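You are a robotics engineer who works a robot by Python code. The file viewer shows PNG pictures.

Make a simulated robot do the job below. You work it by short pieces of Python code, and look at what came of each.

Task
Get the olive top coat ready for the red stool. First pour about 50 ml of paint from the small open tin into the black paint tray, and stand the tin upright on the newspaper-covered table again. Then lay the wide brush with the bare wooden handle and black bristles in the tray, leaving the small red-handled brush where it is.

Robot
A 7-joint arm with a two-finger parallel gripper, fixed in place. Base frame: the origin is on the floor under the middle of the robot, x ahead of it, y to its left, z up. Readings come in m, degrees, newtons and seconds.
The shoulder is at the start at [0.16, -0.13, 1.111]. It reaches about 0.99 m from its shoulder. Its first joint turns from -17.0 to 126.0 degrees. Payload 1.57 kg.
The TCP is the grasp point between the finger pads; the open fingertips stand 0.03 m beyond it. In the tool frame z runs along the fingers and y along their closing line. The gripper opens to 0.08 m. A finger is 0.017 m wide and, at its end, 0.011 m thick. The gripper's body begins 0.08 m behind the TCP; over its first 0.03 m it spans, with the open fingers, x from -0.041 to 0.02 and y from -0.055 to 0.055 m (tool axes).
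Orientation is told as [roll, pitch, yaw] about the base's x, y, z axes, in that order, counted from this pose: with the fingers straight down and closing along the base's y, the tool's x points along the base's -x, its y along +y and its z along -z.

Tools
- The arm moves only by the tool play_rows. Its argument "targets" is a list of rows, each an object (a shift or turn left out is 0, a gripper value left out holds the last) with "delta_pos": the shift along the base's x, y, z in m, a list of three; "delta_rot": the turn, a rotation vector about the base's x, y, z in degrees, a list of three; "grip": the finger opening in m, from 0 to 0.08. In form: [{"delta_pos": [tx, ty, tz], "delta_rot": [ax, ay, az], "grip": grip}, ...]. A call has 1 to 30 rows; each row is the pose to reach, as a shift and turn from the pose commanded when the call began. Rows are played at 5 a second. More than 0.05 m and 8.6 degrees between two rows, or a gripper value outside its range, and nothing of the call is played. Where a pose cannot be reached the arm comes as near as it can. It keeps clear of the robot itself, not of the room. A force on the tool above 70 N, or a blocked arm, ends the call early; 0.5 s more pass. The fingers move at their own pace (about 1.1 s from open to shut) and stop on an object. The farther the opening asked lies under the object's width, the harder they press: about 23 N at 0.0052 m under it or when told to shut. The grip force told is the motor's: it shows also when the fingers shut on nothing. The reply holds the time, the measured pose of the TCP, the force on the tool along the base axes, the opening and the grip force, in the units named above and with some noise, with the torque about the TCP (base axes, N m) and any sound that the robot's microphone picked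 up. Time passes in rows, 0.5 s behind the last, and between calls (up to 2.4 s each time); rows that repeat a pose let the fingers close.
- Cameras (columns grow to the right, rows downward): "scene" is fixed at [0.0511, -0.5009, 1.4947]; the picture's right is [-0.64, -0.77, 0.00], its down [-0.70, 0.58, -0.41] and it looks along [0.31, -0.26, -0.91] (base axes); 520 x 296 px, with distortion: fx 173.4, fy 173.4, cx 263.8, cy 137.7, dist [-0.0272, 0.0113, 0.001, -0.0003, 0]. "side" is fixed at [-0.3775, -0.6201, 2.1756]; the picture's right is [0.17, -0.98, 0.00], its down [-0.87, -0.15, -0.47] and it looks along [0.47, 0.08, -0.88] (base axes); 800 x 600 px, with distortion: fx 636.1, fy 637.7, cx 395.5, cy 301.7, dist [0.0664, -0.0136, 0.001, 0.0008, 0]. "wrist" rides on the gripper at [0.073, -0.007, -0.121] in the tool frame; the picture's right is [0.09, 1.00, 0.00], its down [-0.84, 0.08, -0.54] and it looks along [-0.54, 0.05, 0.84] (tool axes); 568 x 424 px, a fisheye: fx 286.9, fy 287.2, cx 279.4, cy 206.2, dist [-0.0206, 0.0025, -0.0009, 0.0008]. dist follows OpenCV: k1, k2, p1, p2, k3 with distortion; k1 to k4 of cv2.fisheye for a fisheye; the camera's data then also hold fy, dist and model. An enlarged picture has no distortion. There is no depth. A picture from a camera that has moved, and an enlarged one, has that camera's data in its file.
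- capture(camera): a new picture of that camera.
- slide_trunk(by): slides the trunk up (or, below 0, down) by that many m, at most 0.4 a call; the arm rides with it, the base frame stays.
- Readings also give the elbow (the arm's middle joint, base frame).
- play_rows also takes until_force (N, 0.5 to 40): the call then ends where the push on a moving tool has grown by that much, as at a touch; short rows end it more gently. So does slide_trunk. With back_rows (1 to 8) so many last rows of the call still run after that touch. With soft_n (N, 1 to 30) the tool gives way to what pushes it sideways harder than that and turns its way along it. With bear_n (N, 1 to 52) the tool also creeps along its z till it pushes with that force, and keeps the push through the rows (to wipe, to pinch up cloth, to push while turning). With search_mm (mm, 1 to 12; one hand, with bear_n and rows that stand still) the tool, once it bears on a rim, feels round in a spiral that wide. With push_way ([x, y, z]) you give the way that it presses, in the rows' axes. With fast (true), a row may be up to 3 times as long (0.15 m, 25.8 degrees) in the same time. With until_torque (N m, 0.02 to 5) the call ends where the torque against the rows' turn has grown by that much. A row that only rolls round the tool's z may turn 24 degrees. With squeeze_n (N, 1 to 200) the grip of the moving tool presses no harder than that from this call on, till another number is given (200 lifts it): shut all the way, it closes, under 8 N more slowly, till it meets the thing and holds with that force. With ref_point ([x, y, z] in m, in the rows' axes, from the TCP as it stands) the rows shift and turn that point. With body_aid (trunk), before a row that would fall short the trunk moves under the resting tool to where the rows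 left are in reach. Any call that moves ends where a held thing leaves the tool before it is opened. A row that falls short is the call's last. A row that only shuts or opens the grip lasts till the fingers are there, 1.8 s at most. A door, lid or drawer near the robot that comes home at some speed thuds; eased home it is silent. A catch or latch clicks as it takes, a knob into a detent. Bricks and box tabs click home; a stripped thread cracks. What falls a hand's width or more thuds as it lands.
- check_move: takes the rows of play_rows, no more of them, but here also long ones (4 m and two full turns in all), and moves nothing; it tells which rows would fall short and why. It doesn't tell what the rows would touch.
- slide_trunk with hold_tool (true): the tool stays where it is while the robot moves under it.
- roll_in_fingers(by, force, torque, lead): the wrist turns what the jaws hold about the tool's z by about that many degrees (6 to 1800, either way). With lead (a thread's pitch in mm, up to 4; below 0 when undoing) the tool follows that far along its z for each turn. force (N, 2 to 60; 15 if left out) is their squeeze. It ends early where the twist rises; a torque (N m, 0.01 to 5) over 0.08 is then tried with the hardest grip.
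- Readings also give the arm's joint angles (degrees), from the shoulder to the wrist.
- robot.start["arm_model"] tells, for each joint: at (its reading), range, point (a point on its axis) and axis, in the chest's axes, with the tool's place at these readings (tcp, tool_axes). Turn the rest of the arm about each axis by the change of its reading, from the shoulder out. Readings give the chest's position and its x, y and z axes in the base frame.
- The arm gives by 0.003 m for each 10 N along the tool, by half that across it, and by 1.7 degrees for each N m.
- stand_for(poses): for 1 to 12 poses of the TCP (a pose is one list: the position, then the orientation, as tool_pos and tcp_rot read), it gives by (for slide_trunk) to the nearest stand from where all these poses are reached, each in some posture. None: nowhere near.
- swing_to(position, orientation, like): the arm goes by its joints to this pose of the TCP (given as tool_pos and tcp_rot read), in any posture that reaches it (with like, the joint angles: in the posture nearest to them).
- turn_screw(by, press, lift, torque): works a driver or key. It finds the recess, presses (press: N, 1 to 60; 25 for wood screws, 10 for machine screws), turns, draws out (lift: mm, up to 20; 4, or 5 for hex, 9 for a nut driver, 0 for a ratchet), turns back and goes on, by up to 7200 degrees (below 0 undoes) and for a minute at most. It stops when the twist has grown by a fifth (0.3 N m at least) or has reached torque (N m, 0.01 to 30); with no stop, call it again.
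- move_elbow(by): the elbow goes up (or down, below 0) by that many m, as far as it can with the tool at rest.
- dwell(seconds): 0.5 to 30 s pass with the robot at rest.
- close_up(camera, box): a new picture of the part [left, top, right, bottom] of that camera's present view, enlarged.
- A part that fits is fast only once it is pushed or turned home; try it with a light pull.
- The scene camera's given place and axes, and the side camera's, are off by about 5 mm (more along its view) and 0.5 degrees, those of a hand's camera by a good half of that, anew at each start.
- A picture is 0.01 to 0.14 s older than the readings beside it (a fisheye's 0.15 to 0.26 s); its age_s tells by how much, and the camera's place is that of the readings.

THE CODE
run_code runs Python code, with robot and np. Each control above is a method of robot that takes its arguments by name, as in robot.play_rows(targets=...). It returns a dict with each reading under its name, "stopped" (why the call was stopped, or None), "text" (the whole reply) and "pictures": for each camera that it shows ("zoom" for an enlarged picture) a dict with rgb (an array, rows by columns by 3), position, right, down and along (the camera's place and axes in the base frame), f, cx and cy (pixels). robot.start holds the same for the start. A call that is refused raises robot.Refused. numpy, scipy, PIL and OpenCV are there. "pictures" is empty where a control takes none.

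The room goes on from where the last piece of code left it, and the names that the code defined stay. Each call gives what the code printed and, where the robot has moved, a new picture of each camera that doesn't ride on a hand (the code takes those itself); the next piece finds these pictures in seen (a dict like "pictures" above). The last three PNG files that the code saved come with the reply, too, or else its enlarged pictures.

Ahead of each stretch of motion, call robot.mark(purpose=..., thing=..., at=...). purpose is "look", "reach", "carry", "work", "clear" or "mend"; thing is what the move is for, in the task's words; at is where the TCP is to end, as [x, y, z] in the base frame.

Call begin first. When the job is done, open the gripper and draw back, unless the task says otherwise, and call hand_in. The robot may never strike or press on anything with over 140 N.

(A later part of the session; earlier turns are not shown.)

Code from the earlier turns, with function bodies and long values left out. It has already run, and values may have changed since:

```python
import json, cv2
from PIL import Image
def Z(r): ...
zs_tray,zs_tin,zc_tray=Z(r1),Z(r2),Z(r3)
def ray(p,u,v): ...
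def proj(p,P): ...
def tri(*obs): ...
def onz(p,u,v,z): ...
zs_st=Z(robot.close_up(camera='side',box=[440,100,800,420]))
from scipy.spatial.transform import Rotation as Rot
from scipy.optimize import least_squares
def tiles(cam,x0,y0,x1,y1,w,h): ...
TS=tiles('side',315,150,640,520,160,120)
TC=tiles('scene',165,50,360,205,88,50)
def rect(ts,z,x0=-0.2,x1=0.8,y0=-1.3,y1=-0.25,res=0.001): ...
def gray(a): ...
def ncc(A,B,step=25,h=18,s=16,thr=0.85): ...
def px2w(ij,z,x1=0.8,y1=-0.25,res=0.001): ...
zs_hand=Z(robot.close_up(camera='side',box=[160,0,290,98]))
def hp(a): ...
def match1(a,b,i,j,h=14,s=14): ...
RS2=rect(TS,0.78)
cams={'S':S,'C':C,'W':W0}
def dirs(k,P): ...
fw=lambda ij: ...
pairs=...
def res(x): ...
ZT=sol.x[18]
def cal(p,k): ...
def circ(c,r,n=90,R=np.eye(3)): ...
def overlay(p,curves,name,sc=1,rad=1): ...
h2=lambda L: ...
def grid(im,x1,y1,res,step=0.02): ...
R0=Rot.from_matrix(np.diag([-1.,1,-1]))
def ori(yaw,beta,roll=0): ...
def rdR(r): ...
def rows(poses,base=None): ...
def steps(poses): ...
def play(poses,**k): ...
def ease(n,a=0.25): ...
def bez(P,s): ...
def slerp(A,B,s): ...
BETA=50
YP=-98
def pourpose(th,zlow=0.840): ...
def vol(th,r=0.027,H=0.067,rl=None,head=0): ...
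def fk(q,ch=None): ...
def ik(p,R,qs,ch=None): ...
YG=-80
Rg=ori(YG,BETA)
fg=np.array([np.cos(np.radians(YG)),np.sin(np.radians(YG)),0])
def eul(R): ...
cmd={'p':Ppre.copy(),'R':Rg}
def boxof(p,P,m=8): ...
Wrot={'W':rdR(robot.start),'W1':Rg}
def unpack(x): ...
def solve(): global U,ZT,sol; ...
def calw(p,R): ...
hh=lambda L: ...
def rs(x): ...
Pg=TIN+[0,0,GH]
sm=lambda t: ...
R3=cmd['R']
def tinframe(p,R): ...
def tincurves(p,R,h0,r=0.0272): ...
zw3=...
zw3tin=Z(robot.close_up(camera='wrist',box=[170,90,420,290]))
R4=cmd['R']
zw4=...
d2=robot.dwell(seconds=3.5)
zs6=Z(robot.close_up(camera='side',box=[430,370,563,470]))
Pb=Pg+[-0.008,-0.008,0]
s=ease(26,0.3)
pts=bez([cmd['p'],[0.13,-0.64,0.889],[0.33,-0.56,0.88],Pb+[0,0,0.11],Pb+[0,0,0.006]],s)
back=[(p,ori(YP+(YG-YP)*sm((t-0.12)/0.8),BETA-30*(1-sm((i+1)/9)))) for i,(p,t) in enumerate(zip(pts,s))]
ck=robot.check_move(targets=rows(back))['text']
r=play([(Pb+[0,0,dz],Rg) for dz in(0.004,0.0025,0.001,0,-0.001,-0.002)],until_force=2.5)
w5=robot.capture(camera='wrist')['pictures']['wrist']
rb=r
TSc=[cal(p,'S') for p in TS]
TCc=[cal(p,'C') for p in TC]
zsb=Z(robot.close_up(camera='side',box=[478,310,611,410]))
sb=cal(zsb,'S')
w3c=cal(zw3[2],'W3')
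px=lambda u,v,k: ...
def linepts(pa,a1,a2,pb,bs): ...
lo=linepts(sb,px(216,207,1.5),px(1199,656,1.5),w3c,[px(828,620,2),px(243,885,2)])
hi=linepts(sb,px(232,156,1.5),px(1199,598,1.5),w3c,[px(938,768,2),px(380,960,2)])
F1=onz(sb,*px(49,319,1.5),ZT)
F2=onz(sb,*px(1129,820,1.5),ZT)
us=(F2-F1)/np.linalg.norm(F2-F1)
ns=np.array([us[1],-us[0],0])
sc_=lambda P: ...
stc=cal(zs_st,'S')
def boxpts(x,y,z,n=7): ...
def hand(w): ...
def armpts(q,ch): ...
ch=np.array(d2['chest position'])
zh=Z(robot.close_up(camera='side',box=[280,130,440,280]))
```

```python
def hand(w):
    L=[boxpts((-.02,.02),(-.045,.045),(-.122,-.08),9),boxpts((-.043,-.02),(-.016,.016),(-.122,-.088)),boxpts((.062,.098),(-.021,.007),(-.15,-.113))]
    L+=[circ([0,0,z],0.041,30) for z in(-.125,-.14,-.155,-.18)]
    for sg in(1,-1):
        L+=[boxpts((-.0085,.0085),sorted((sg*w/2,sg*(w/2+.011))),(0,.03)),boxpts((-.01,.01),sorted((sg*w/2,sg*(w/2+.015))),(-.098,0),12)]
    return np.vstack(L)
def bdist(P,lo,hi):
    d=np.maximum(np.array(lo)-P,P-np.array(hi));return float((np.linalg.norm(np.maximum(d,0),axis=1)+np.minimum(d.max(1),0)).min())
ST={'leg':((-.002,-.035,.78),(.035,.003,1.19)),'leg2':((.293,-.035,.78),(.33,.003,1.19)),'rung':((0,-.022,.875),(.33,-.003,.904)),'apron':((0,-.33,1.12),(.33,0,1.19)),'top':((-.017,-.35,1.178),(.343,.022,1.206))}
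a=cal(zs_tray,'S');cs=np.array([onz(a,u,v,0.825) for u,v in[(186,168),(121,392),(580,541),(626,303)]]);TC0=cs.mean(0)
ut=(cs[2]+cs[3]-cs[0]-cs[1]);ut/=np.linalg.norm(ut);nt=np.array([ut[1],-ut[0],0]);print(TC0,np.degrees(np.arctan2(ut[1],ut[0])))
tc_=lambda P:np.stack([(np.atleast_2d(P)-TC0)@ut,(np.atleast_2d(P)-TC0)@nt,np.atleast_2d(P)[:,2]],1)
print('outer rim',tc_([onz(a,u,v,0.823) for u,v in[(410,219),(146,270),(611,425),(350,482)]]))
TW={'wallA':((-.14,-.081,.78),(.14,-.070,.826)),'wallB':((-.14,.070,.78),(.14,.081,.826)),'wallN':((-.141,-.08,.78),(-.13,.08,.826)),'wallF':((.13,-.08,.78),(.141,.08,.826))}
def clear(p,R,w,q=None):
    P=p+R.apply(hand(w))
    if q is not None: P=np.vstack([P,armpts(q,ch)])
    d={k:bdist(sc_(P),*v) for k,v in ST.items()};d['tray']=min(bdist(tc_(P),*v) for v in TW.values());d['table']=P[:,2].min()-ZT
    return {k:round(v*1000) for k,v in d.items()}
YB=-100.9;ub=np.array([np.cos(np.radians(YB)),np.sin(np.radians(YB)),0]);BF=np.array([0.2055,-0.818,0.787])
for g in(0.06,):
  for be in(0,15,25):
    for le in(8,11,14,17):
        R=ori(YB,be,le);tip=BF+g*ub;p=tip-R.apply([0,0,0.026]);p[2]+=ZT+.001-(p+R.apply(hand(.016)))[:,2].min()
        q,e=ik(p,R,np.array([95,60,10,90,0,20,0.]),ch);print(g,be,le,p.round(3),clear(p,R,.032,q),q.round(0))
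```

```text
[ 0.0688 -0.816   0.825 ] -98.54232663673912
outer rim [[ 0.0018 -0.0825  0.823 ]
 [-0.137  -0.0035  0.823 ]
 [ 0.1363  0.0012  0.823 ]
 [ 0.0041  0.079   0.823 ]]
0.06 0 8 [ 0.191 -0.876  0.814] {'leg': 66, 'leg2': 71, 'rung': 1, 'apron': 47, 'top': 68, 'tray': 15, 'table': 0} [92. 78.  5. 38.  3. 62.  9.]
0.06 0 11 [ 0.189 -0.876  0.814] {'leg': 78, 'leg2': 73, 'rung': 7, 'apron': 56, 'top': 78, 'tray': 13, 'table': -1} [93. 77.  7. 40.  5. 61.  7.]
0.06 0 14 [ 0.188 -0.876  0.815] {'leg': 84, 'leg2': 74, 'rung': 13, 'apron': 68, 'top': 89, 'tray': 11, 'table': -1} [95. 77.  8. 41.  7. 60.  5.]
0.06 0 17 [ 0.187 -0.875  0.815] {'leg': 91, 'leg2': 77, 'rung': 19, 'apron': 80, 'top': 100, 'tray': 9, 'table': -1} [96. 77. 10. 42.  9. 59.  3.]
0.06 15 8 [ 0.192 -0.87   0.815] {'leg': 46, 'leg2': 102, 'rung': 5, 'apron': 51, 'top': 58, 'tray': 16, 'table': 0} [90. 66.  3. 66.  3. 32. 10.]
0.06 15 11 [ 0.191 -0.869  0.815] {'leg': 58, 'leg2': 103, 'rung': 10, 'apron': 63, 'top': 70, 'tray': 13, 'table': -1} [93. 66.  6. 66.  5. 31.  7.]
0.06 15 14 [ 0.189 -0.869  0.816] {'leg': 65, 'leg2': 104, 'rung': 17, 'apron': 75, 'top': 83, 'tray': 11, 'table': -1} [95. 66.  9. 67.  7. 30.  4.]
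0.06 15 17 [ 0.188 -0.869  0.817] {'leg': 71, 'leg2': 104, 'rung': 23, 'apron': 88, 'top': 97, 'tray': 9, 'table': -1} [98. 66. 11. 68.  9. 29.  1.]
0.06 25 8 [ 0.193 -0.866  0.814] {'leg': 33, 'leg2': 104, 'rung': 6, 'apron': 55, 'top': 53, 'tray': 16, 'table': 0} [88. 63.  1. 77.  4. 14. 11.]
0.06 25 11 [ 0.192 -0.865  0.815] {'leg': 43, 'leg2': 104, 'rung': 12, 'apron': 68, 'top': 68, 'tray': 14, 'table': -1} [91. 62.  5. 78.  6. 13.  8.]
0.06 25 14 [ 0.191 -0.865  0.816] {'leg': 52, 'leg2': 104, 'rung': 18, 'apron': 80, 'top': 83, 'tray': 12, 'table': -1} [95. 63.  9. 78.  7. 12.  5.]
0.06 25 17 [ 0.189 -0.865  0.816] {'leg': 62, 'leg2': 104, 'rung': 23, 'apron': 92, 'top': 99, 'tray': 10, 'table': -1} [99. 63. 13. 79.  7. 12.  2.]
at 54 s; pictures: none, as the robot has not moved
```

```python
zsT=Z(robot.close_up(camera='side',box=[455,385,595,490]));zcT=Z(robot.close_up(camera='scene',box=[280,128,368,192]))
def rect_t(p,z,res=0.0003):
    u=np.arange(-.15,.18,res);n=np.arange(-.09,.09,res);N,Uu=np.meshgrid(n,u,indexing='ij')
    P=TC0+Uu.reshape(-1,1)*ut+N.reshape(-1,1)*nt;P[:,2]=z(Uu.ravel()) if callable(z) else z
    uv=proj(p,P).reshape(N.shape+(2,)).astype(np.float32);return cv2.remap(p['rgb'],uv[...,0],uv[...,1],cv2.INTER_CUBIC)
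A,B=cal(zsT,'S'),cal(zcT,'C');zz=np.arange(.778,.83,.001);sc=[]
for z in zz:
    a,b=hp(rect_t(A,z)),hp(rect_t(B,z));row=[]
    for u in np.arange(-.04,.125,.01):
        j=int((u+.15)/.0003);x,y=a[320:480,j-20:j+20],b[320:480,j-20:j+20];row.append(np.corrcoef(x.ravel(),y.ravel())[0,1])
    sc.append(row)
sc=np.array(sc);print([(round(float(u),2),round(float(zz[i]),3),round(float(m),2)) for u,i,m in zip(np.arange(-.04,.125,.01),sc.argmax(0),sc.max(0))])
im=np.vstack([rect_t(A,.80),rect_t(B,.80)]);im=(255*(im/255.)**.6).astype(np.uint8)
for u in np.arange(-.14,.17,.02): j=int((u+.15)/.0003);cv2.line(im,(j,590),(j,610),(255,0,0),1);cv2.putText(im,'%.2f'%u,(j-20,625),0,.4,(255,0,0),1)
Image.fromarray(im).save('a.png')
Rb=ori(YB,7,11);pb=BF+0.06*ub-Rb.apply([0,0,0.027]);pb[2]+=ZT+.0003-(pb+Rb.apply(hand(.015)))[:,2].min();zb=Rb.apply([0,0,1]);print(pb)
ppb=pb-0.045*zb
p0=cmd['p'].copy();Rg0=cmd['R']
s=ease(27,0.25);pts=bez([p0,p0-0.07*fg+[0,0,0.13],[0.40,-0.50,0.93],[0.10,-0.52,0.91],[0.09,-0.74,0.93],ppb-0.10*zb,ppb],s)
go=[(p,slerp(Rg0,Rb,sm((t-0.04)/0.7)),0.08+(0.032-0.08)*sm((t-0.3)/0.4)) for p,t in zip(pts,s)]
print(steps(go));print(robot.check_move(targets=rows(go+[(pb,Rb)]))['text'])
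q=np.array(rb['joint angles'])
for p,R,w in go:
    q,e=ik(p,R,q,ch);P=p+R.apply(hand(w));dt=np.hypot(np.maximum(np.linalg.norm(P[:,:2]-p0[:2],axis=1)-.029,0),np.maximum(P[:,2]-.851,0)).min()
    print(p.round(3),q.round(0),round(e,1),'tin',round(dt*1000),list(clear(p,R,w,q).values()))
```

```text
[(-0.04, 0.781, 0.63), (-0.03, 0.783, 0.28), (-0.02, 0.792, 0.4), (-0.01, 0.8, 0.67), (0.0, 0.802, 0.56), (0.01, 0.804, 0.7), (0.02, 0.805, 0.7), (0.03, 0.806, 0.62), (0.04, 0.807, 0.8), (0.05, 0.809, 0.76), (0.06, 0.81, 0.81), (0.07, 0.811, 0.85), (0.08, 0.813, 0.86), (0.09, 0.814, 0.8), (0.1, 0.815, 0.89), (0.11, 0.816, 0.88), (0.12, 0.823, 0.69)]
[ 0.1898 -0.8727  0.8143]
(np.float64(0.0338), np.float64(4.96))
would fall short: row 8, 9, 10, 11 (row 8: joint 4 at its end (1 is at the shoulder); short by 0.023 m and 2.0 degrees; another posture of the arm reaches the last pose; with body_aid the robot looks for a place from which the rows are in reach)
[ 0.479 -0.495  0.819] [ 28.  53.  -6. 132.  42. -50.   9.] 0.0 tin 11 [225, 515, 240, 364, 363, 307, 13]
[ 0.478 -0.492  0.826] [ 29.  52.  -5. 133.  43. -51.   8.] 0.0 tin 11 [227, 518, 241, 362, 361, 309, 19]
[ 0.477 -0.487  0.837] [ 30.  50.  -3. 135.  44. -51.   6.] 0.0 tin 10 [231, 522, 241, 360, 363, 310, 31]
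[ 0.473 -0.48   0.853] [ 30.  47.  -2. 137.  45. -51.   5.] 0.0 tin 7 [235, 527, 242, 356, 366, 310, 47]
[ 0.463 -0.474  0.873] [ 31.  43.  -2. 139.  46. -50.   4.] 0.0 tin 0 [236, 529, 240, 348, 364, 308, 66]
[ 0.444 -0.472  0.892] [ 33.  39.  -2. 143.  44. -49.   3.] 0.0 tin 15 [230, 525, 233, 332, 347, 296, 85]
[ 0.415 -0.477  0.906] [ 38.  35.  -2. 146.  40. -46.   4.] 0.0 tin 29 [217, 512, 219, 312, 325, 275, 97]
[ 0.384 -0.487  0.914] [ 42.  31.  -4. 147.  34. -39.   5.] 3.6 tin 40 [200, 495, 202, 287, 300, 248, 103]
[ 0.353 -0.5    0.918] [ 47.  28.  -7. 147.  26. -32.   7.] 5.6 tin 62 [182, 476, 185, 261, 275, 221, 106]
[ 0.322 -0.515  0.921] [ 58.  26.  -4. 147.  17. -28.  10.] 1.0 tin 90 [168, 458, 172, 236, 249, 195, 106]
[ 0.293 -0.532  0.922] [ 68.  25.  -1. 145.  10. -21.  12.] 0.0 tin 121 [156, 440, 160, 213, 224, 170, 106]
[ 0.265 -0.551  0.923] [ 79.  25.   3. 141.   3. -13.  14.] 0.0 tin 155 [140, 422, 143, 188, 197, 147, 106]
[ 0.239 -0.572  0.924] [ 90.  26.  10. 135.  -2.  -4.  14.] 0.0 tin 189 [117, 402, 120, 165, 169, 125, 107]
[ 0.215 -0.595  0.925] [ 99.  28.  15. 129.  -1.   4.  11.] 0.0 tin 223 [96, 380, 101, 148, 137, 104, 108]
[ 0.193 -0.621  0.925] [102.  31.  15. 123.   3.  13.   6.] 0.0 tin 256 [84, 348, 90, 131, 108, 86, 109]
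[ 0.175 -0.65   0.926] [102.  34.  13. 115.   6.  20.   2.] 0.0 tin 287 [81, 315, 87, 118, 97, 72, 110]
[ 0.161 -0.681  0.926] [101.  37.  10. 108.   9.  27.  -0.] 0.0 tin 316 [85, 282, 91, 116, 100, 66, 110]
[ 0.151 -0.713  0.926] [100.  40.   7. 100.  10.  32.  -1.] 0.0 tin 342 [86, 250, 91, 115, 100, 65, 110]
[ 0.147 -0.746  0.925] [98. 44.  5. 92. 11. 36. -2.] 0.0 tin 365 [85, 218, 85, 108, 94, 67, 109]
[ 0.148 -0.78   0.922] [96. 48.  3. 84. 12. 40. -1.] 0.0 tin 377 [83, 185, 73, 97, 84, 63, 106]
[ 0.154 -0.811  0.916] [95. 52.  2. 76. 12. 44. -0.] 0.0 tin 384 [87, 154, 58, 82, 70, 55, 100]
[ 0.163 -0.835  0.906] [93. 56.  1. 69. 12. 46.  1.] 0.0 tin 385 [87, 128, 42, 66, 57, 44, 90]
[ 0.171 -0.851  0.893] [92. 60.  1. 64. 12. 48.  2.] 0.0 tin 383 [81, 111, 30, 55, 50, 32, 77]
[ 0.177 -0.86   0.879] [92. 63.  0. 61. 12. 48.  3.] 0.0 tin 380 [76, 101, 23, 49, 51, 21, 63]
[ 0.181 -0.864  0.868] [91. 64.  0. 60. 13. 48.  3.] 0.0 tin 376 [73, 97, 19, 47, 54, 17, 52]
[ 0.182 -0.865  0.861] [91. 65.  0. 59. 13. 48.  3.] 0.0 tin 374 [72, 95, 18, 47, 56, 17, 45]
[ 0.182 -0.866  0.858] [91. 65.  0. 59. 13. 48.  3.] 0.0 tin 373 [72, 94, 18, 47, 57, 17, 43]
at 54 s; pictures: scene, side, a.png
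```

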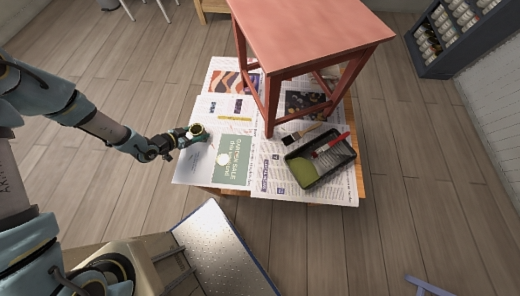

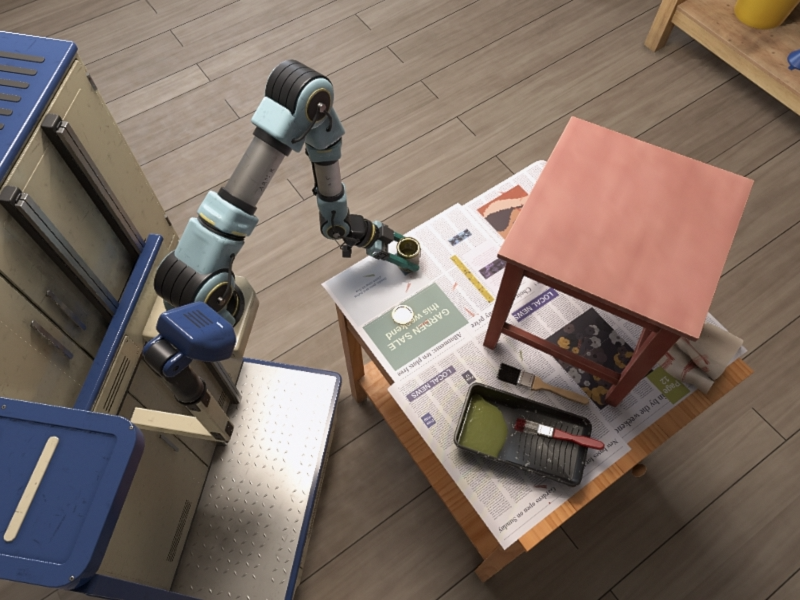

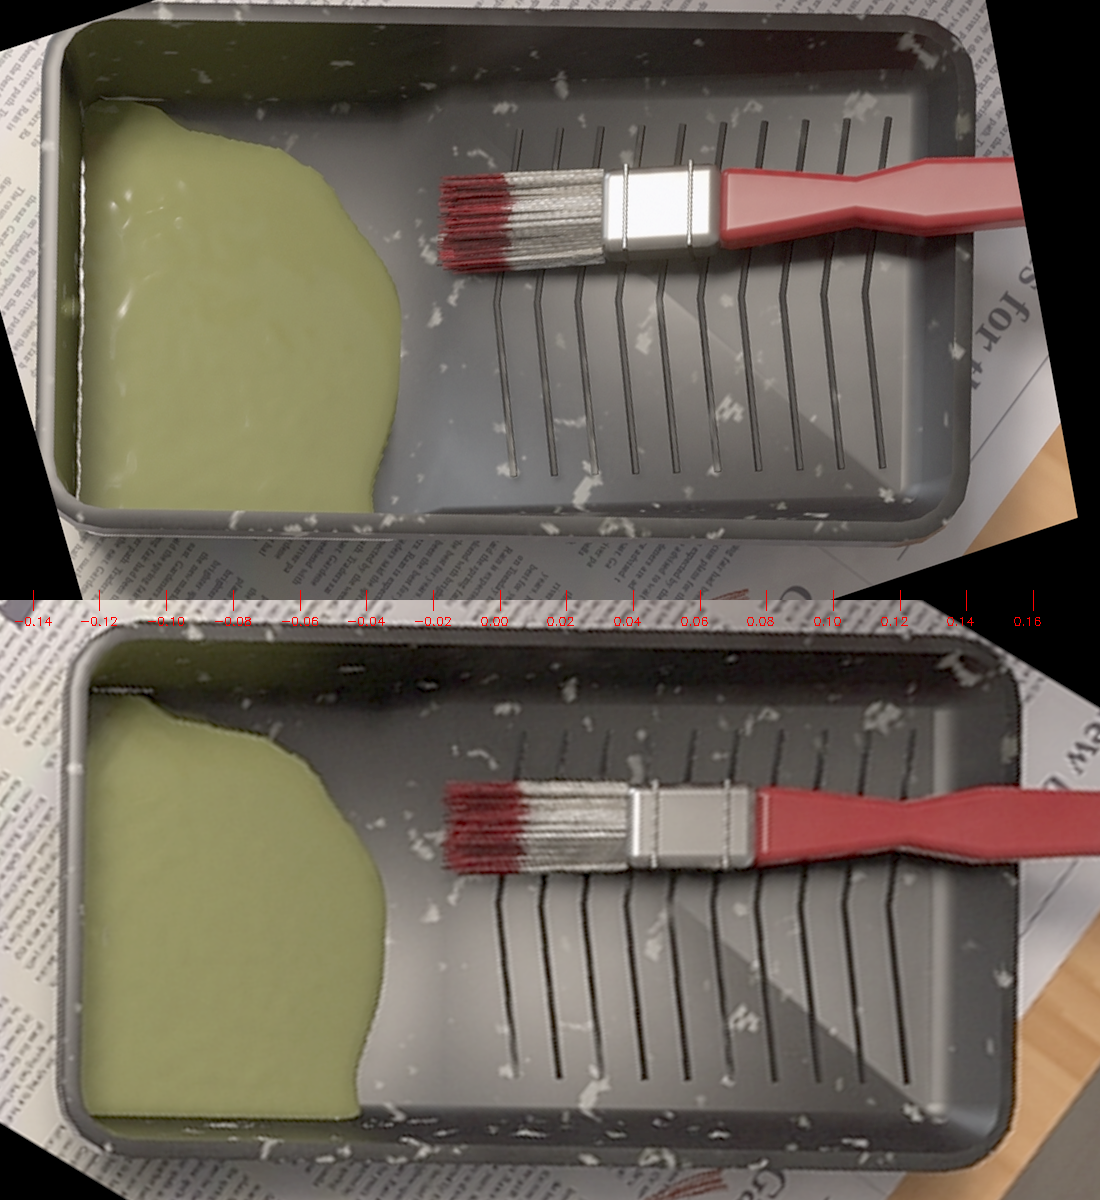

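```python
from scipy.interpolate import BSpline
def bsp(P,s,k=2):
    P=np.array(P,float);n=len(P);kn=np.r_[[0]*k,np.linspace(0,1,n-k+1),[1]*k];B=BSpline(kn,P,k)(np.linspace(0,1,800))
    L=np.r_[0,np.cumsum(np.linalg.norm(np.diff(B,axis=0),axis=1))];L/=L[-1]
    return np.stack([np.interp(s,L,B[:,i]) for i in range(3)],1)
ppb=pb-0.05*zb
s=ease(26,0.22);pts=bsp([p0,p0-0.025*fg+[0,0,0.06],p0-0.03*fg+[0,0,0.095],[0.31,-0.56,0.915],[0.15,-0.64,0.915],[0.145,-0.78,0.915],pb-0.095*zb,ppb],s)
go=[(p,slerp(Rg0,Rb,sm((t-0.06)/0.6)),0.08+(0.032-0.08)*sm((t-0.3)/0.4)) for p,t in zip(pts,s)]
print(steps(go));print(robot.check_move(targets=rows(go+[(pb,Rb)]))['text'])
q=np.array(rb['joint angles'])
for p,R,w in go:
    q,e=ik(p,R,q,ch);P=p+R.apply(hand(w));dt=np.hypot(np.maximum(np.linalg.norm(P[:,:2]-p0[:2],axis=1)-.029,0),np.maximum(P[:,2]-.851,0)).min()
    print(p.round(3),q.round(0),round(e,1),'tin',round(dt*1000),list(clear(p,R,w,q).values()))
# sensitivity to the elbow's place
def ik3(p,R,qs,j3):
    def f(q):
        P,Q,_=fk(q,ch);return np.r_[(P-p)*1000,(Q*R.inv()).as_rotvec(degrees=True)*3,q[2]-j3]
    return least_squares(f,qs).x
for j3 in(-25,-15,-8,0,15):
    print(j3,[min(v for k,v in clear(p,R,w,ik3(p,R,q,j3)).items() if k in('leg','apron','top')) for p,R,w in go[16:]+[(pb,Rb,.03)]])
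```

```text
(np.float64(0.0343), np.float64(5.77))
every row is in reach
[ 0.479 -0.495  0.82 ] [ 28.  53.  -6. 132.  42. -50.   9.] 0.0 tin 11 [225, 515, 240, 363, 363, 307, 13]
[ 0.479 -0.492  0.828] [ 29.  52.  -5. 133.  43. -51.   7.] 0.0 tin 11 [227, 518, 240, 361, 362, 309, 22]
[ 0.478 -0.486  0.842] [ 30.  49.  -3. 135.  45. -51.   6.] 0.0 tin 11 [231, 523, 241, 358, 364, 311, 36]
[ 0.476 -0.479  0.862] [ 29.  46.  -2. 137.  47. -50.   4.] 0.0 tin 11 [237, 529, 243, 353, 371, 315, 56]
[ 0.475 -0.471  0.888] [ 29.  41.  -2. 139.  49. -48.   0.] 0.0 tin 16 [244, 536, 249, 343, 360, 321, 82]
[ 0.455 -0.479  0.907] [ 33.  36.  -2. 141.  47. -44.  -1.] 0.0 tin 30 [229, 523, 233, 321, 336, 305, 99]
[ 0.426 -0.495  0.912] [ 40.  33.  -2. 142.  41. -40.   0.] 0.0 tin 35 [204, 499, 207, 295, 308, 273, 102]
[ 0.396 -0.512  0.913] [ 47.  31.  -1. 143.  35. -34.   2.] 0.0 tin 38 [182, 477, 184, 265, 281, 241, 101]
[ 0.366 -0.528  0.914] [ 55.  29.  -1. 142.  28. -27.   3.] 0.0 tin 57 [160, 455, 162, 235, 251, 210, 99]
[ 0.336 -0.545  0.914] [ 64.  28.   1. 140.  22. -19.   4.] 0.0 tin 86 [142, 435, 146, 207, 219, 181, 98]
[ 0.305 -0.561  0.915] [ 74.  28.   4. 136.  17. -11.   5.] 0.0 tin 120 [129, 417, 133, 181, 183, 154, 97]
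[ 0.275 -0.577  0.915] [ 83.  28.   7. 132.  14.  -2.   4.] 0.0 tin 155 [117, 401, 119, 155, 154, 130, 97]
[ 0.244 -0.593  0.915] [ 90.  30.   9. 128.  15.   6.   1.] 0.0 tin 192 [96, 383, 100, 140, 123, 108, 97]
[ 0.214 -0.609  0.915] [ 94.  31.   9. 123.  16.  13.  -3.] 0.0 tin 228 [85, 357, 90, 123, 102, 90, 98]
[ 0.186 -0.629  0.915] [ 96.  33.   7. 118.  17.  20.  -6.] 0.0 tin 264 [84, 332, 90, 120, 101, 74, 99]
[ 0.164 -0.655  0.915] [ 97.  36.   5. 112.  18.  25.  -8.] 0.0 tin 298 [90, 306, 96, 124, 111, 59, 99]
[ 0.151 -0.687  0.915] [ 97.  39.   3. 106.  17.  29.  -8.] 0.0 tin 326 [93, 276, 99, 124, 110, 54, 99]
[ 0.147 -0.721  0.915] [96. 42.  1. 98. 17. 32. -7.] 0.0 tin 348 [88, 243, 92, 117, 102, 57, 99]
[ 0.148 -0.755  0.915] [95. 46.  0. 90. 17. 37. -6.] 0.0 tin 364 [84, 210, 81, 106, 92, 56, 99]
[ 0.152 -0.789  0.913] [94. 50. -0. 82. 16. 41. -4.] 0.0 tin 374 [81, 175, 67, 92, 79, 53, 98]
[ 0.16  -0.82   0.911] [93. 54. -1. 74. 15. 45. -1.] 0.0 tin 382 [87, 143, 49, 74, 63, 49, 95]
[ 0.17  -0.844  0.902] [92. 58. -1. 67. 14. 48.  1.] 0.0 tin 384 [81, 118, 33, 58, 49, 41, 87]
[ 0.176 -0.857  0.888] [91. 61. -1. 62. 14. 48.  2.] 0.0 tin 382 [76, 104, 25, 50, 47, 28, 72]
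[ 0.179 -0.862  0.874] [91. 63. -1. 60. 14. 48.  2.] 0.0 tin 378 [73, 98, 20, 47, 51, 20, 59]
[ 0.181 -0.864  0.866] [91. 64. -1. 59. 13. 48.  2.] 0.0 tin 376 [72, 96, 18, 47, 54, 17, 50]
[ 0.182 -0.865  0.863] [91. 65. -0. 59. 13. 48.  2.] 0.0 tin 375 [72, 95, 18, 47, 55, 17, 47]
-25 [93, 88, 81, 69, 54, 42, 37, 34, 32, 31, 29]
-15 [93, 88, 84, 74, 59, 46, 43, 44, 44, 44, 41]
-8 [93, 88, 84, 77, 62, 49, 45, 48, 49, 49, 51]
0 [93, 88, 84, 79, 63, 49, 47, 47, 47, 47, 59]
15 [93, 88, 84, 75, 58, 47, 45, 43, 43, 43, 60]
at 54 s; pictures: scene, side
```

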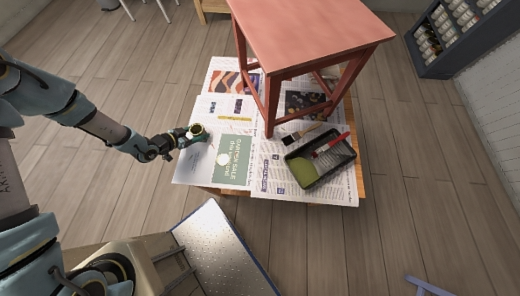

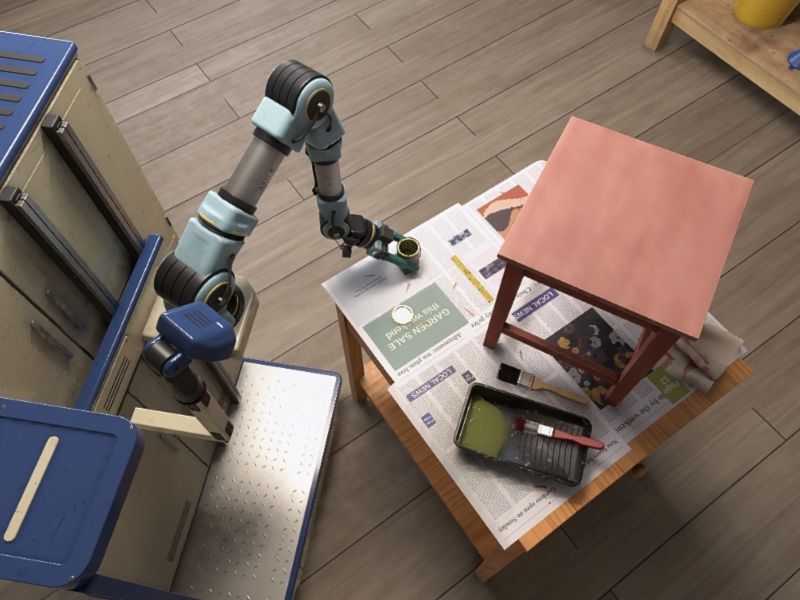

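```python
pts=bsp([p0,p0-0.025*fg+[0,0,0.06],p0-0.03*fg+[0,0,0.103],[0.31,-0.56,0.918],[0.15,-0.64,0.915],[0.145,-0.78,0.915],pb-0.095*zb,ppb],s)
go=[(p,slerp(Rg0,Rb,sm((t-0.06)/0.6)),0.08+(0.032-0.08)*sm((t-0.3)/0.4)) for p,t in zip(pts,s)]
assert 'every row' in robot.check_move(targets=rows(go))['text']
robot.mark(purpose='clear',thing='small open tin',at=[float(v) for v in p0])
r=play([(p0,Rg0,0.08)])
assert r['width']>0.076
robot.mark(purpose='reach',thing='wide brush with the bare wooden handle',at=[float(v) for v in pb])
r=play(go);print(ppb,eul(Rb))
w6=robot.capture(camera='wrist')['pictures']['wrist'];Image.fromarray(w6['rgb']).save('a.png')
zw6=Z(robot.close_up(camera='wrist',box=[200,30,370,200]))
axis=np.array([BF+g*ub for g in np.arange(-0.06,0.15,0.01)])
overlay(calw(zw6,Rb),[(axis,(255,0,0)),(axis[12:13],(0,255,0))],'b.png',2,3)
zs10=Z(robot.close_up(camera='side',box=[375,225,440,280]));Image.fromarray(zs10['rgb']).save('c.png')
print(clear(np.array(r['tool_pos']),rdR(r),r['width'],r['joint angles']))
```

```text
time: 54.7
tool_pos: [0.4796, -0.4964, 0.8161]
tcp_rot: [-0.4, -50.0, -79.7]
wrist_force: [-0.6, 0.0, 0.3]
mean force: [-0.03, 0.11, -0.42]
moment: [0.0, 0.02, -0.01]
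width: 0.0801
grip_force: 0.0
joint angles: [26.3, 53.6, -8.4, 132.4, 41.0, -49.3, 11.3]
elbow: [0.4678, -0.2894, 1.3178]
joints allow a turn about the tool's z of: [250.0, -260.0]
trunk travel left (down, up): [-0.686, 0.104]
chest position: [0.159, 0.0007, 1.111]
chest axes: [[1.0, 0.0, -0.0005], [0.0, 1.0, 0.0002], [0.0005, -0.0002, 1.0]]
time: 60.4
tool_pos: [0.1813, -0.8656, 0.8608]
tcp_rot: [11.1, -6.8, -102.1]
wrist_force: [0.5, -0.2, 0.0]
moment: [-0.01, 0.04, 0.01]
width: 0.0322
grip_force: 0.0
joint angles: [97.0, 65.3, 12.3, 59.0, -1.9, 47.7, 10.1]
elbow: [0.1214, -0.5101, 1.2433]
joints allow a turn about the tool's z of: [190.0, -210.0]
trunk travel left (down, up): [-0.686, 0.104]
chest position: [0.1586, 0.0001, 1.1111]
chest axes: [[1.0, 0.0, -0.0002], [0.0, 1.0, 0.0008], [0.0002, -0.0008, 1.0]]
[ 0.1816 -0.8649  0.863 ] [11.080571023975635, -6.8707643397913, -102.2421028474219]
{'leg': 76, 'leg2': 95, 'rung': 19, 'apron': 47, 'top': 62, 'tray': 16, 'table': 45}
at 60 s; pictures: scene, side, a.png, b.png, c.png
```

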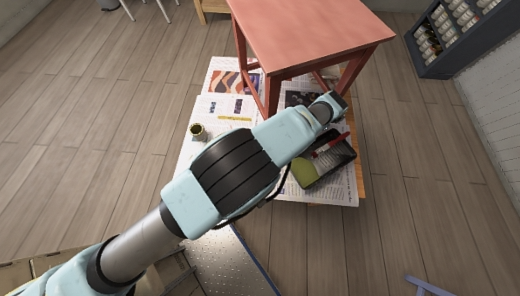

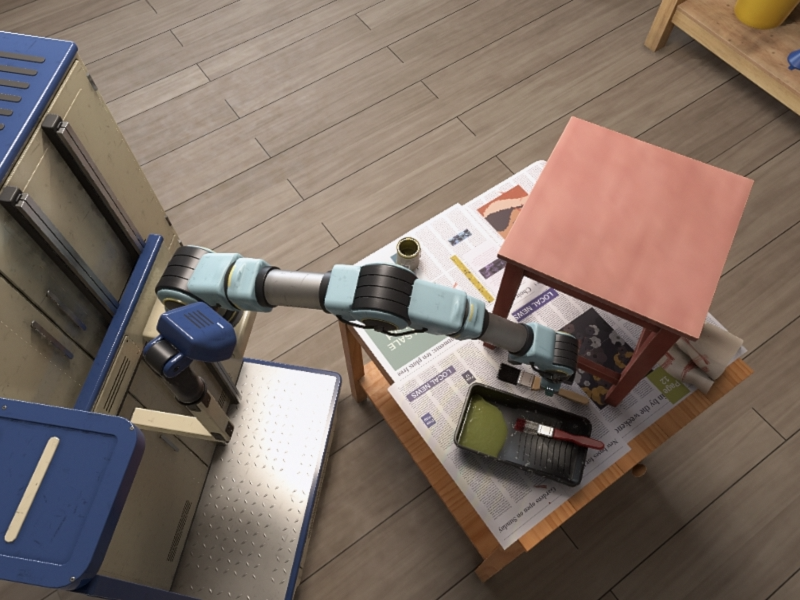

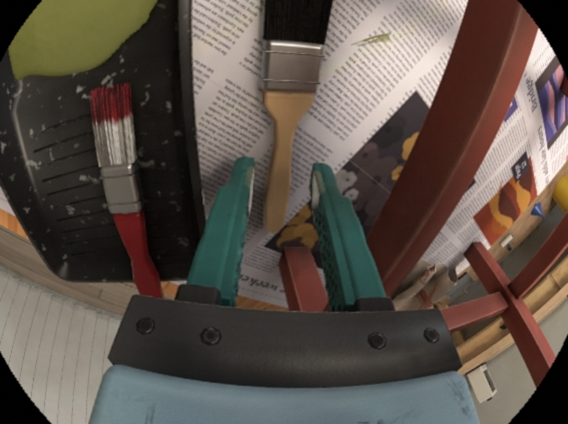

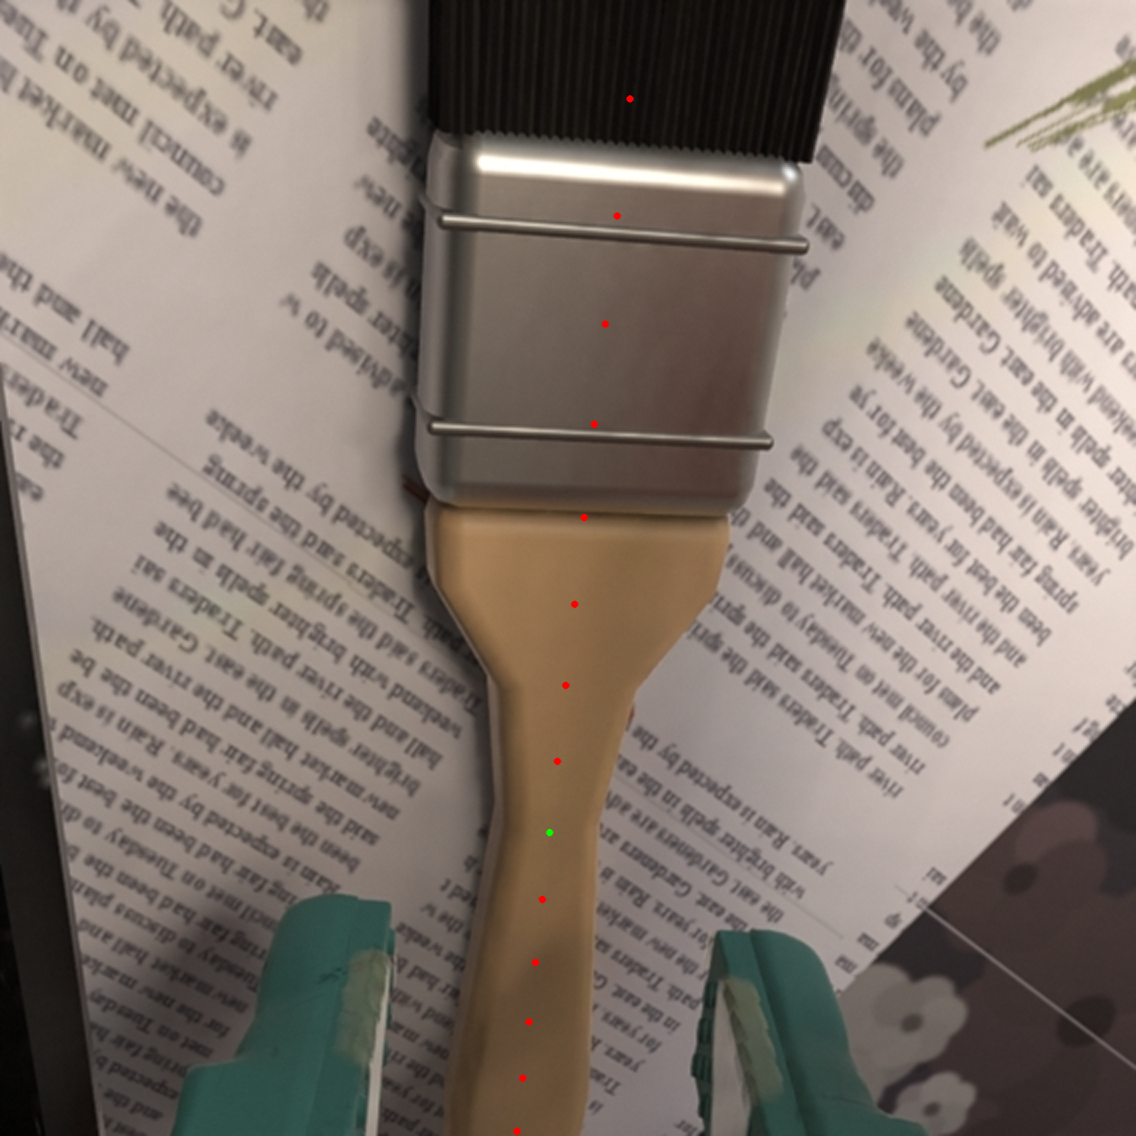

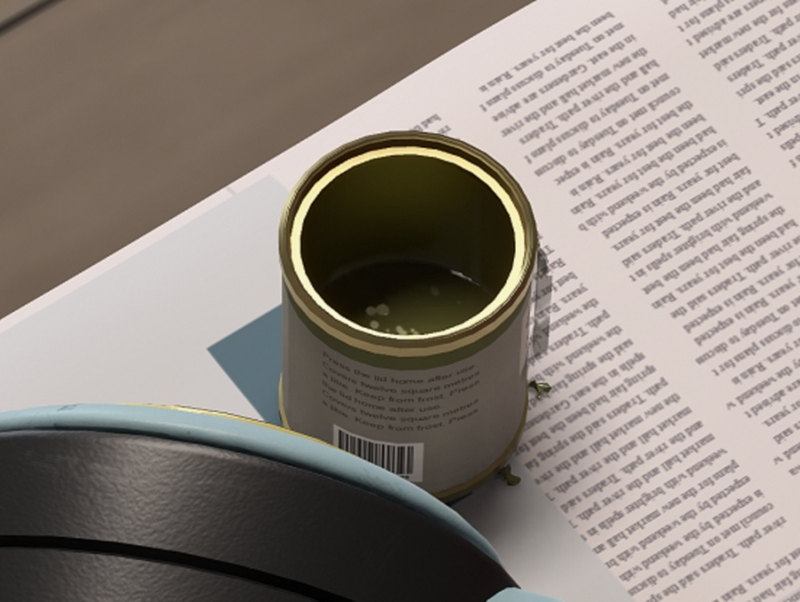

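```python
robot.mark(purpose='reach',thing='wide brush with the bare wooden handle',at=[float(v) for v in pb])
P=[(pb-d*zb+[0,0,0.0015],Rb,0.027) for d in(0.04,0.028,0.017,0.009,0.005,0.003,0.0015,0.0)]
r=play(P,until_force=2.5);print(pb)
zw7=Z(robot.close_up(camera='wrist',box=[220,90,350,220]));overlay(zw7,[],'b.png',1.6)
w7=robot.capture(camera='wrist')['pictures']['wrist'];Image.fromarray(w7['rgb']).save('a.png')
print(clear(np.array(r['tool_pos']),rdR(r),r['width'],r['joint angles']))
```

```text
time: 63.2
tool_pos: [0.1892, -0.8744, 0.8156]
tcp_rot: [11.1, -6.7, -102.1]
wrist_force: [0.1, -0.1, -0.3]
moment: [0.01, 0.02, 0.0]
width: 0.0269
grip_force: 0.0
joint angles: [95.7, 71.1, 11.8, 54.0, -1.8, 46.7, 10.1]
elbow: [0.1301, -0.5225, 1.2048]
joints allow a turn about the tool's z of: [180.0, -200.0]
trunk travel left (down, up): [-0.686, 0.104]
chest position: [0.1586, 0.0, 1.1111]
chest axes: [[1.0, 0.0, -0.0002], [0.0, 1.0, 0.0008], [0.0002, -0.0008, 1.0]]
[ 0.1898 -0.8727  0.8143]
{'leg': 70, 'leg2': 85, 'rung': 9, 'apron': 58, 'top': 80, 'tray': 15, 'table': 0}
at 63 s; pictures: scene, side, b.png, a.png
```

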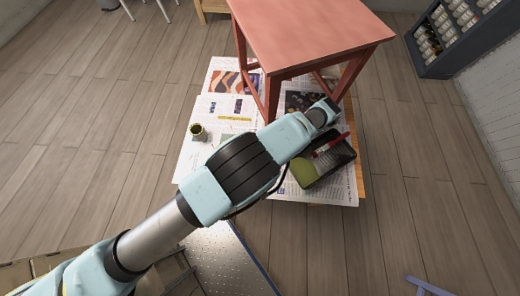

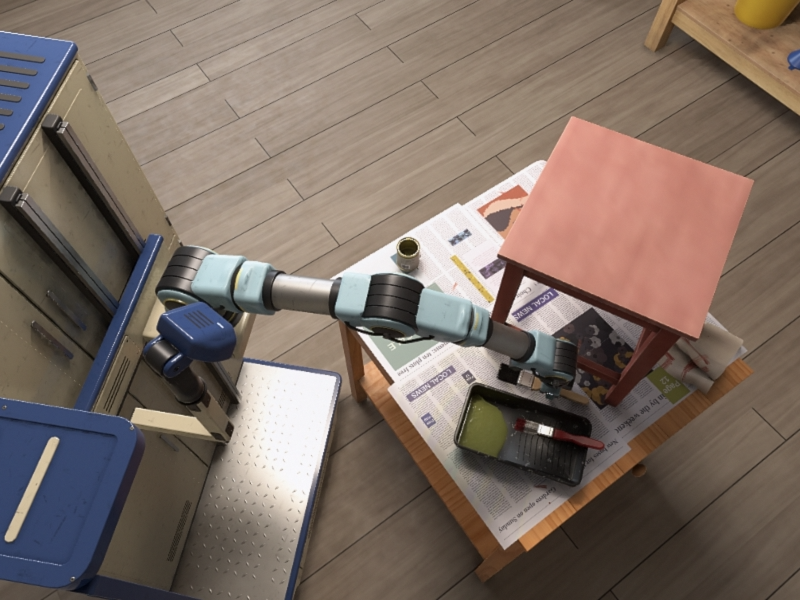

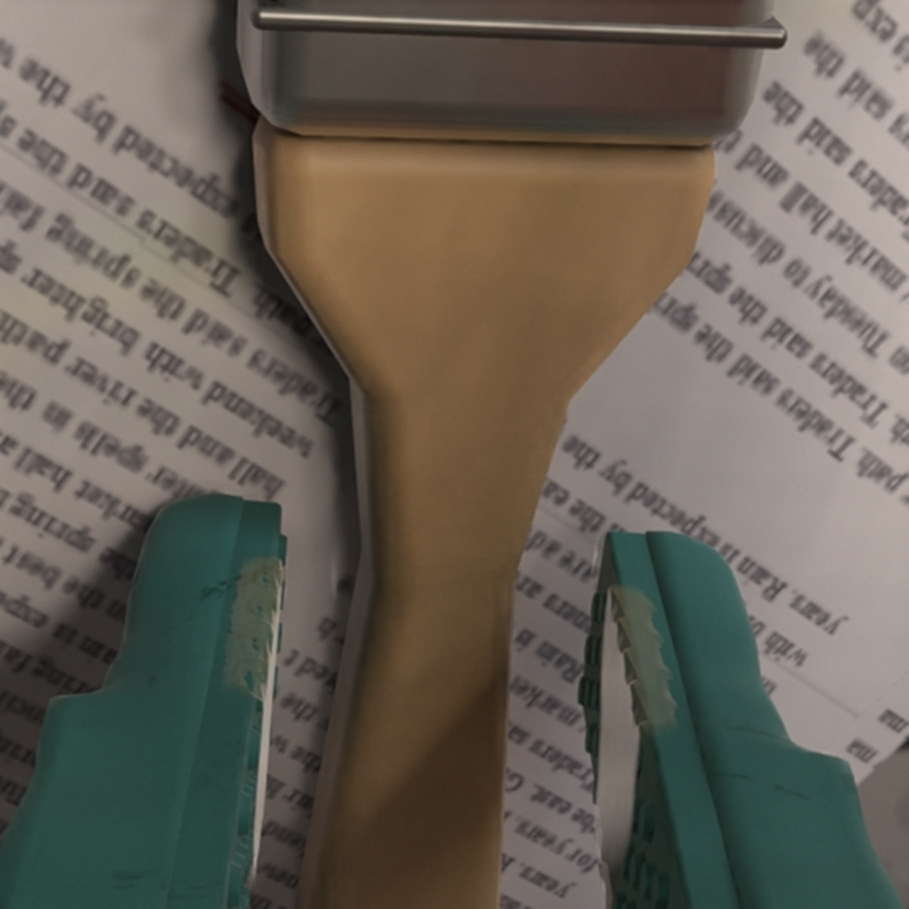

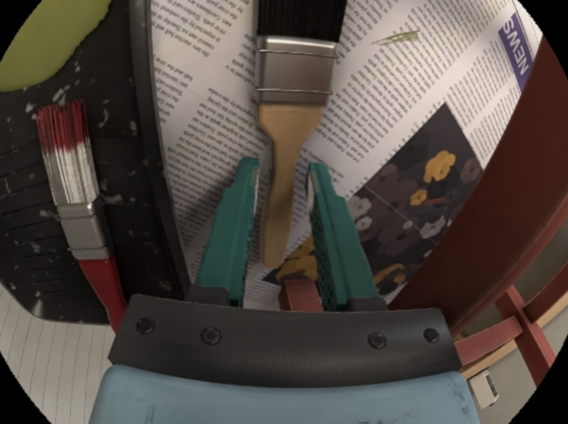

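```python
pg2=pb+[0,0,-0.0006]
r=play([(pg2,Rb,0.018),(pg2,Rb,0.0)],squeeze_n=22)
zw8=Z(robot.close_up(camera='wrist',box=[200,10,380,190]));overlay(zw8,[],'b.png',1.6)
rgb_=r
```

```text
time: 63.8
tool_pos: [0.1891, -0.8743, 0.8151]
tcp_rot: [11.0, -6.7, -102.1]
wrist_force: [0.8, 0.2, 2.1]
moment: [0.01, 0.0, -0.02]
width: 0.0182
grip_force: 22.6
joint angles: [95.6, 71.2, 11.8, 53.9, -1.8, 46.7, 10.1]
elbow: [0.1286, -0.5237, 1.2043]
joints allow a turn about the tool's z of: [180.0, -200.0]
trunk travel left (down, up): [-0.686, 0.104]
chest position: [0.1586, 0.0001, 1.1111]
chest axes: [[1.0, 0.0, -0.0002], [0.0, 1.0, 0.0007], [0.0002, -0.0007, 1.0]]
at 64 s; pictures: scene, side, b.png
```

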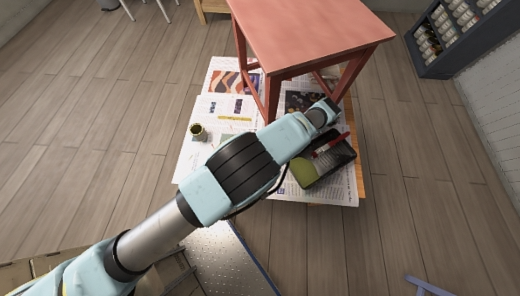

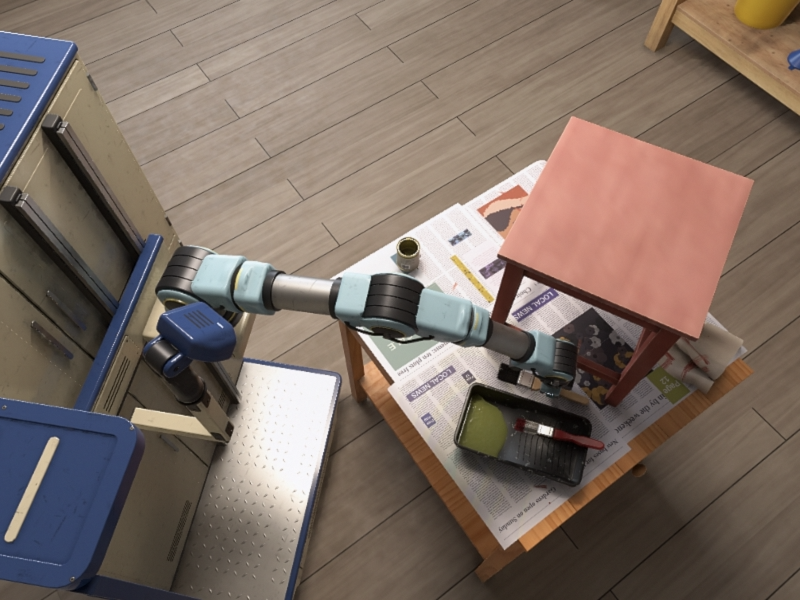

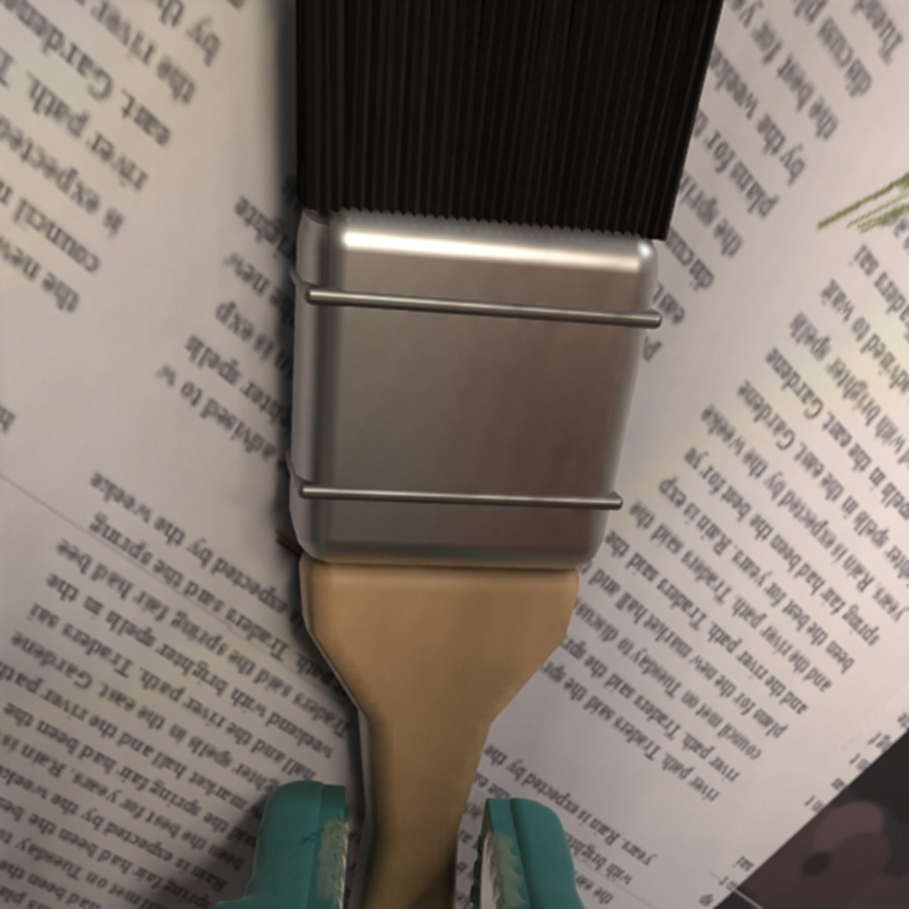

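```python
YT=-98.5
B0=Rot.from_euler('z',YB,degrees=True);BF0=np.array([0.2055,-0.818,0.7865])
def brushpose(u,n,z,slope,roll=0):
    Bt=Rot.from_euler('z',YT,degrees=True)*Rot.from_euler('y',-slope,degrees=True)*Rot.from_euler('x',roll,degrees=True)
    c=TC0+u*ut+n*nt;c[2]=z;D=Bt*B0.inv();return c+D.apply(pg2+[0,0,0.001]-BF0),D*Rb
bp=np.vstack([boxpts((-.066,.03),(-.022,.022),(-.0065,.0065),12),boxpts((.03,.148),(-.011,.011),(-.005,.005),12)])
bt=Rb.inv().apply(BF0+B0.apply(bp)-pg2-[0,0,.001])
red=np.linspace([0.093,-0.803,0.802],[0.061,-0.981,0.841],60)
ph,Rh=brushpose(0.005,0.030,0.8095+0.02,9.4)
s=ease(17,0.3);pts=bsp([pg2,pg2-0.05*zb,pg2-0.105*zb,[ph[0]+.005,ph[1],0.915],ph],s)
cb=[(p,slerp(Rb,Rh,sm((t-0.2)/0.6))) for p,t in zip(pts,s)]
print(steps(cb));ck=robot.check_move(targets=rows(cb))['text'];print(ck);ok=True
for p,R in cb:
    P=p+R.apply(bt);A=np.vstack([P,p+R.apply(hand(.018))])
    v=[round(1000*x) for x in(min(bdist(tc_(P),*v) for v in TW.values()),min(bdist(sc_(P),*v) for v in ST.values()),np.linalg.norm(A[:,None]-red,axis=2).min()-.014)]
    print(p.round(3),v,list(clear(p,R,.018).values()));ok&=min(v)>=9
assert ok and 'every row' in ck
robot.mark(purpose='carry',thing='wide brush with the bare wooden handle',at=[float(v) for v in ph-[0,0,.02]])
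r=play(cb)
w9=robot.capture(camera='wrist')['pictures']['wrist'];Image.fromarray(w9['rgb']).save('a.png')
zw9=Z(robot.close_up(camera='wrist',box=[200,10,380,190]));overlay(zw9,[],'b.png',1.6)
zs11=Z(robot.close_up(camera='side',box=[455,380,615,500]));Image.fromarray(zs11['rgb']).save('c.png')
```

```text
(np.float64(0.0222), np.float64(2.02))
every row is in reach
[ 0.189 -0.872  0.816] [31, 25, 67] [69, 87, 9, 124, 178, 20, 2]
[ 0.188 -0.871  0.822] [30, 26, 67] [69, 88, 13, 118, 172, 20, 8]
[ 0.187 -0.87   0.833] [28, 28, 67] [71, 90, 21, 109, 161, 20, 19]
[ 0.184 -0.867  0.848] [25, 31, 69] [73, 93, 25, 96, 147, 24, 34]
[ 0.181 -0.864  0.867] [22, 34, 71] [76, 96, 25, 81, 128, 24, 53]
[ 0.177 -0.861  0.889] [32, 28, 75] [79, 101, 29, 68, 108, 34, 74]
[ 0.164 -0.859  0.906] [41, 39, 72] [92, 108, 40, 69, 97, 46, 91]
[ 0.143 -0.859  0.913] [44, 56, 61] [114, 115, 60, 86, 102, 52, 98]
[ 0.121 -0.86   0.915] [42, 73, 52] [136, 120, 80, 107, 115, 59, 100]
[ 0.099 -0.862  0.915] [39, 92, 46] [153, 127, 101, 128, 132, 63, 101]
[ 0.077 -0.863  0.914] [44, 111, 44] [172, 138, 121, 149, 151, 67, 99]
[ 0.056 -0.865  0.908] [55, 131, 38] [192, 151, 141, 169, 171, 69, 93]
[ 0.04  -0.866  0.897] [36, 146, 32] [207, 162, 156, 188, 190, 51, 83]
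[ 0.031 -0.866  0.885] [24, 154, 26] [215, 169, 165, 199, 203, 36, 70]
[ 0.027 -0.866  0.875] [19, 158, 21] [219, 172, 169, 205, 212, 27, 60]
[ 0.026 -0.866  0.869] [18, 159, 19] [220, 173, 171, 208, 216, 23, 54]
[ 0.026 -0.866  0.867] [18, 159, 18] [220, 173, 172, 209, 218, 22, 52]
time: 69.8
tool_pos: [0.0263, -0.8669, 0.8666]
tcp_rot: [11.4, -16.3, -100.2]
wrist_force: [0.8, 0.0, -0.3]
moment: [0.0, -0.04, 0.0]
width: 0.0177
grip_force: 22.8
joint angles: [112.2, 64.0, 16.4, 63.1, -2.5, 38.7, -6.5]
elbow: [0.0281, -0.4876, 1.2521]
joints allow a turn about the tool's z of: [210.0, -180.0]
trunk travel left (down, up): [-0.686, 0.104]
chest position: [0.1598, -0.0004, 1.1089]
chest axes: [[1.0, -0.0001, 0.0], [0.0001, 1.0, 0.0007], [0.0, -0.0007, 1.0]]
at 70 s; pictures: scene, side, a.png, b.png, c.png
```

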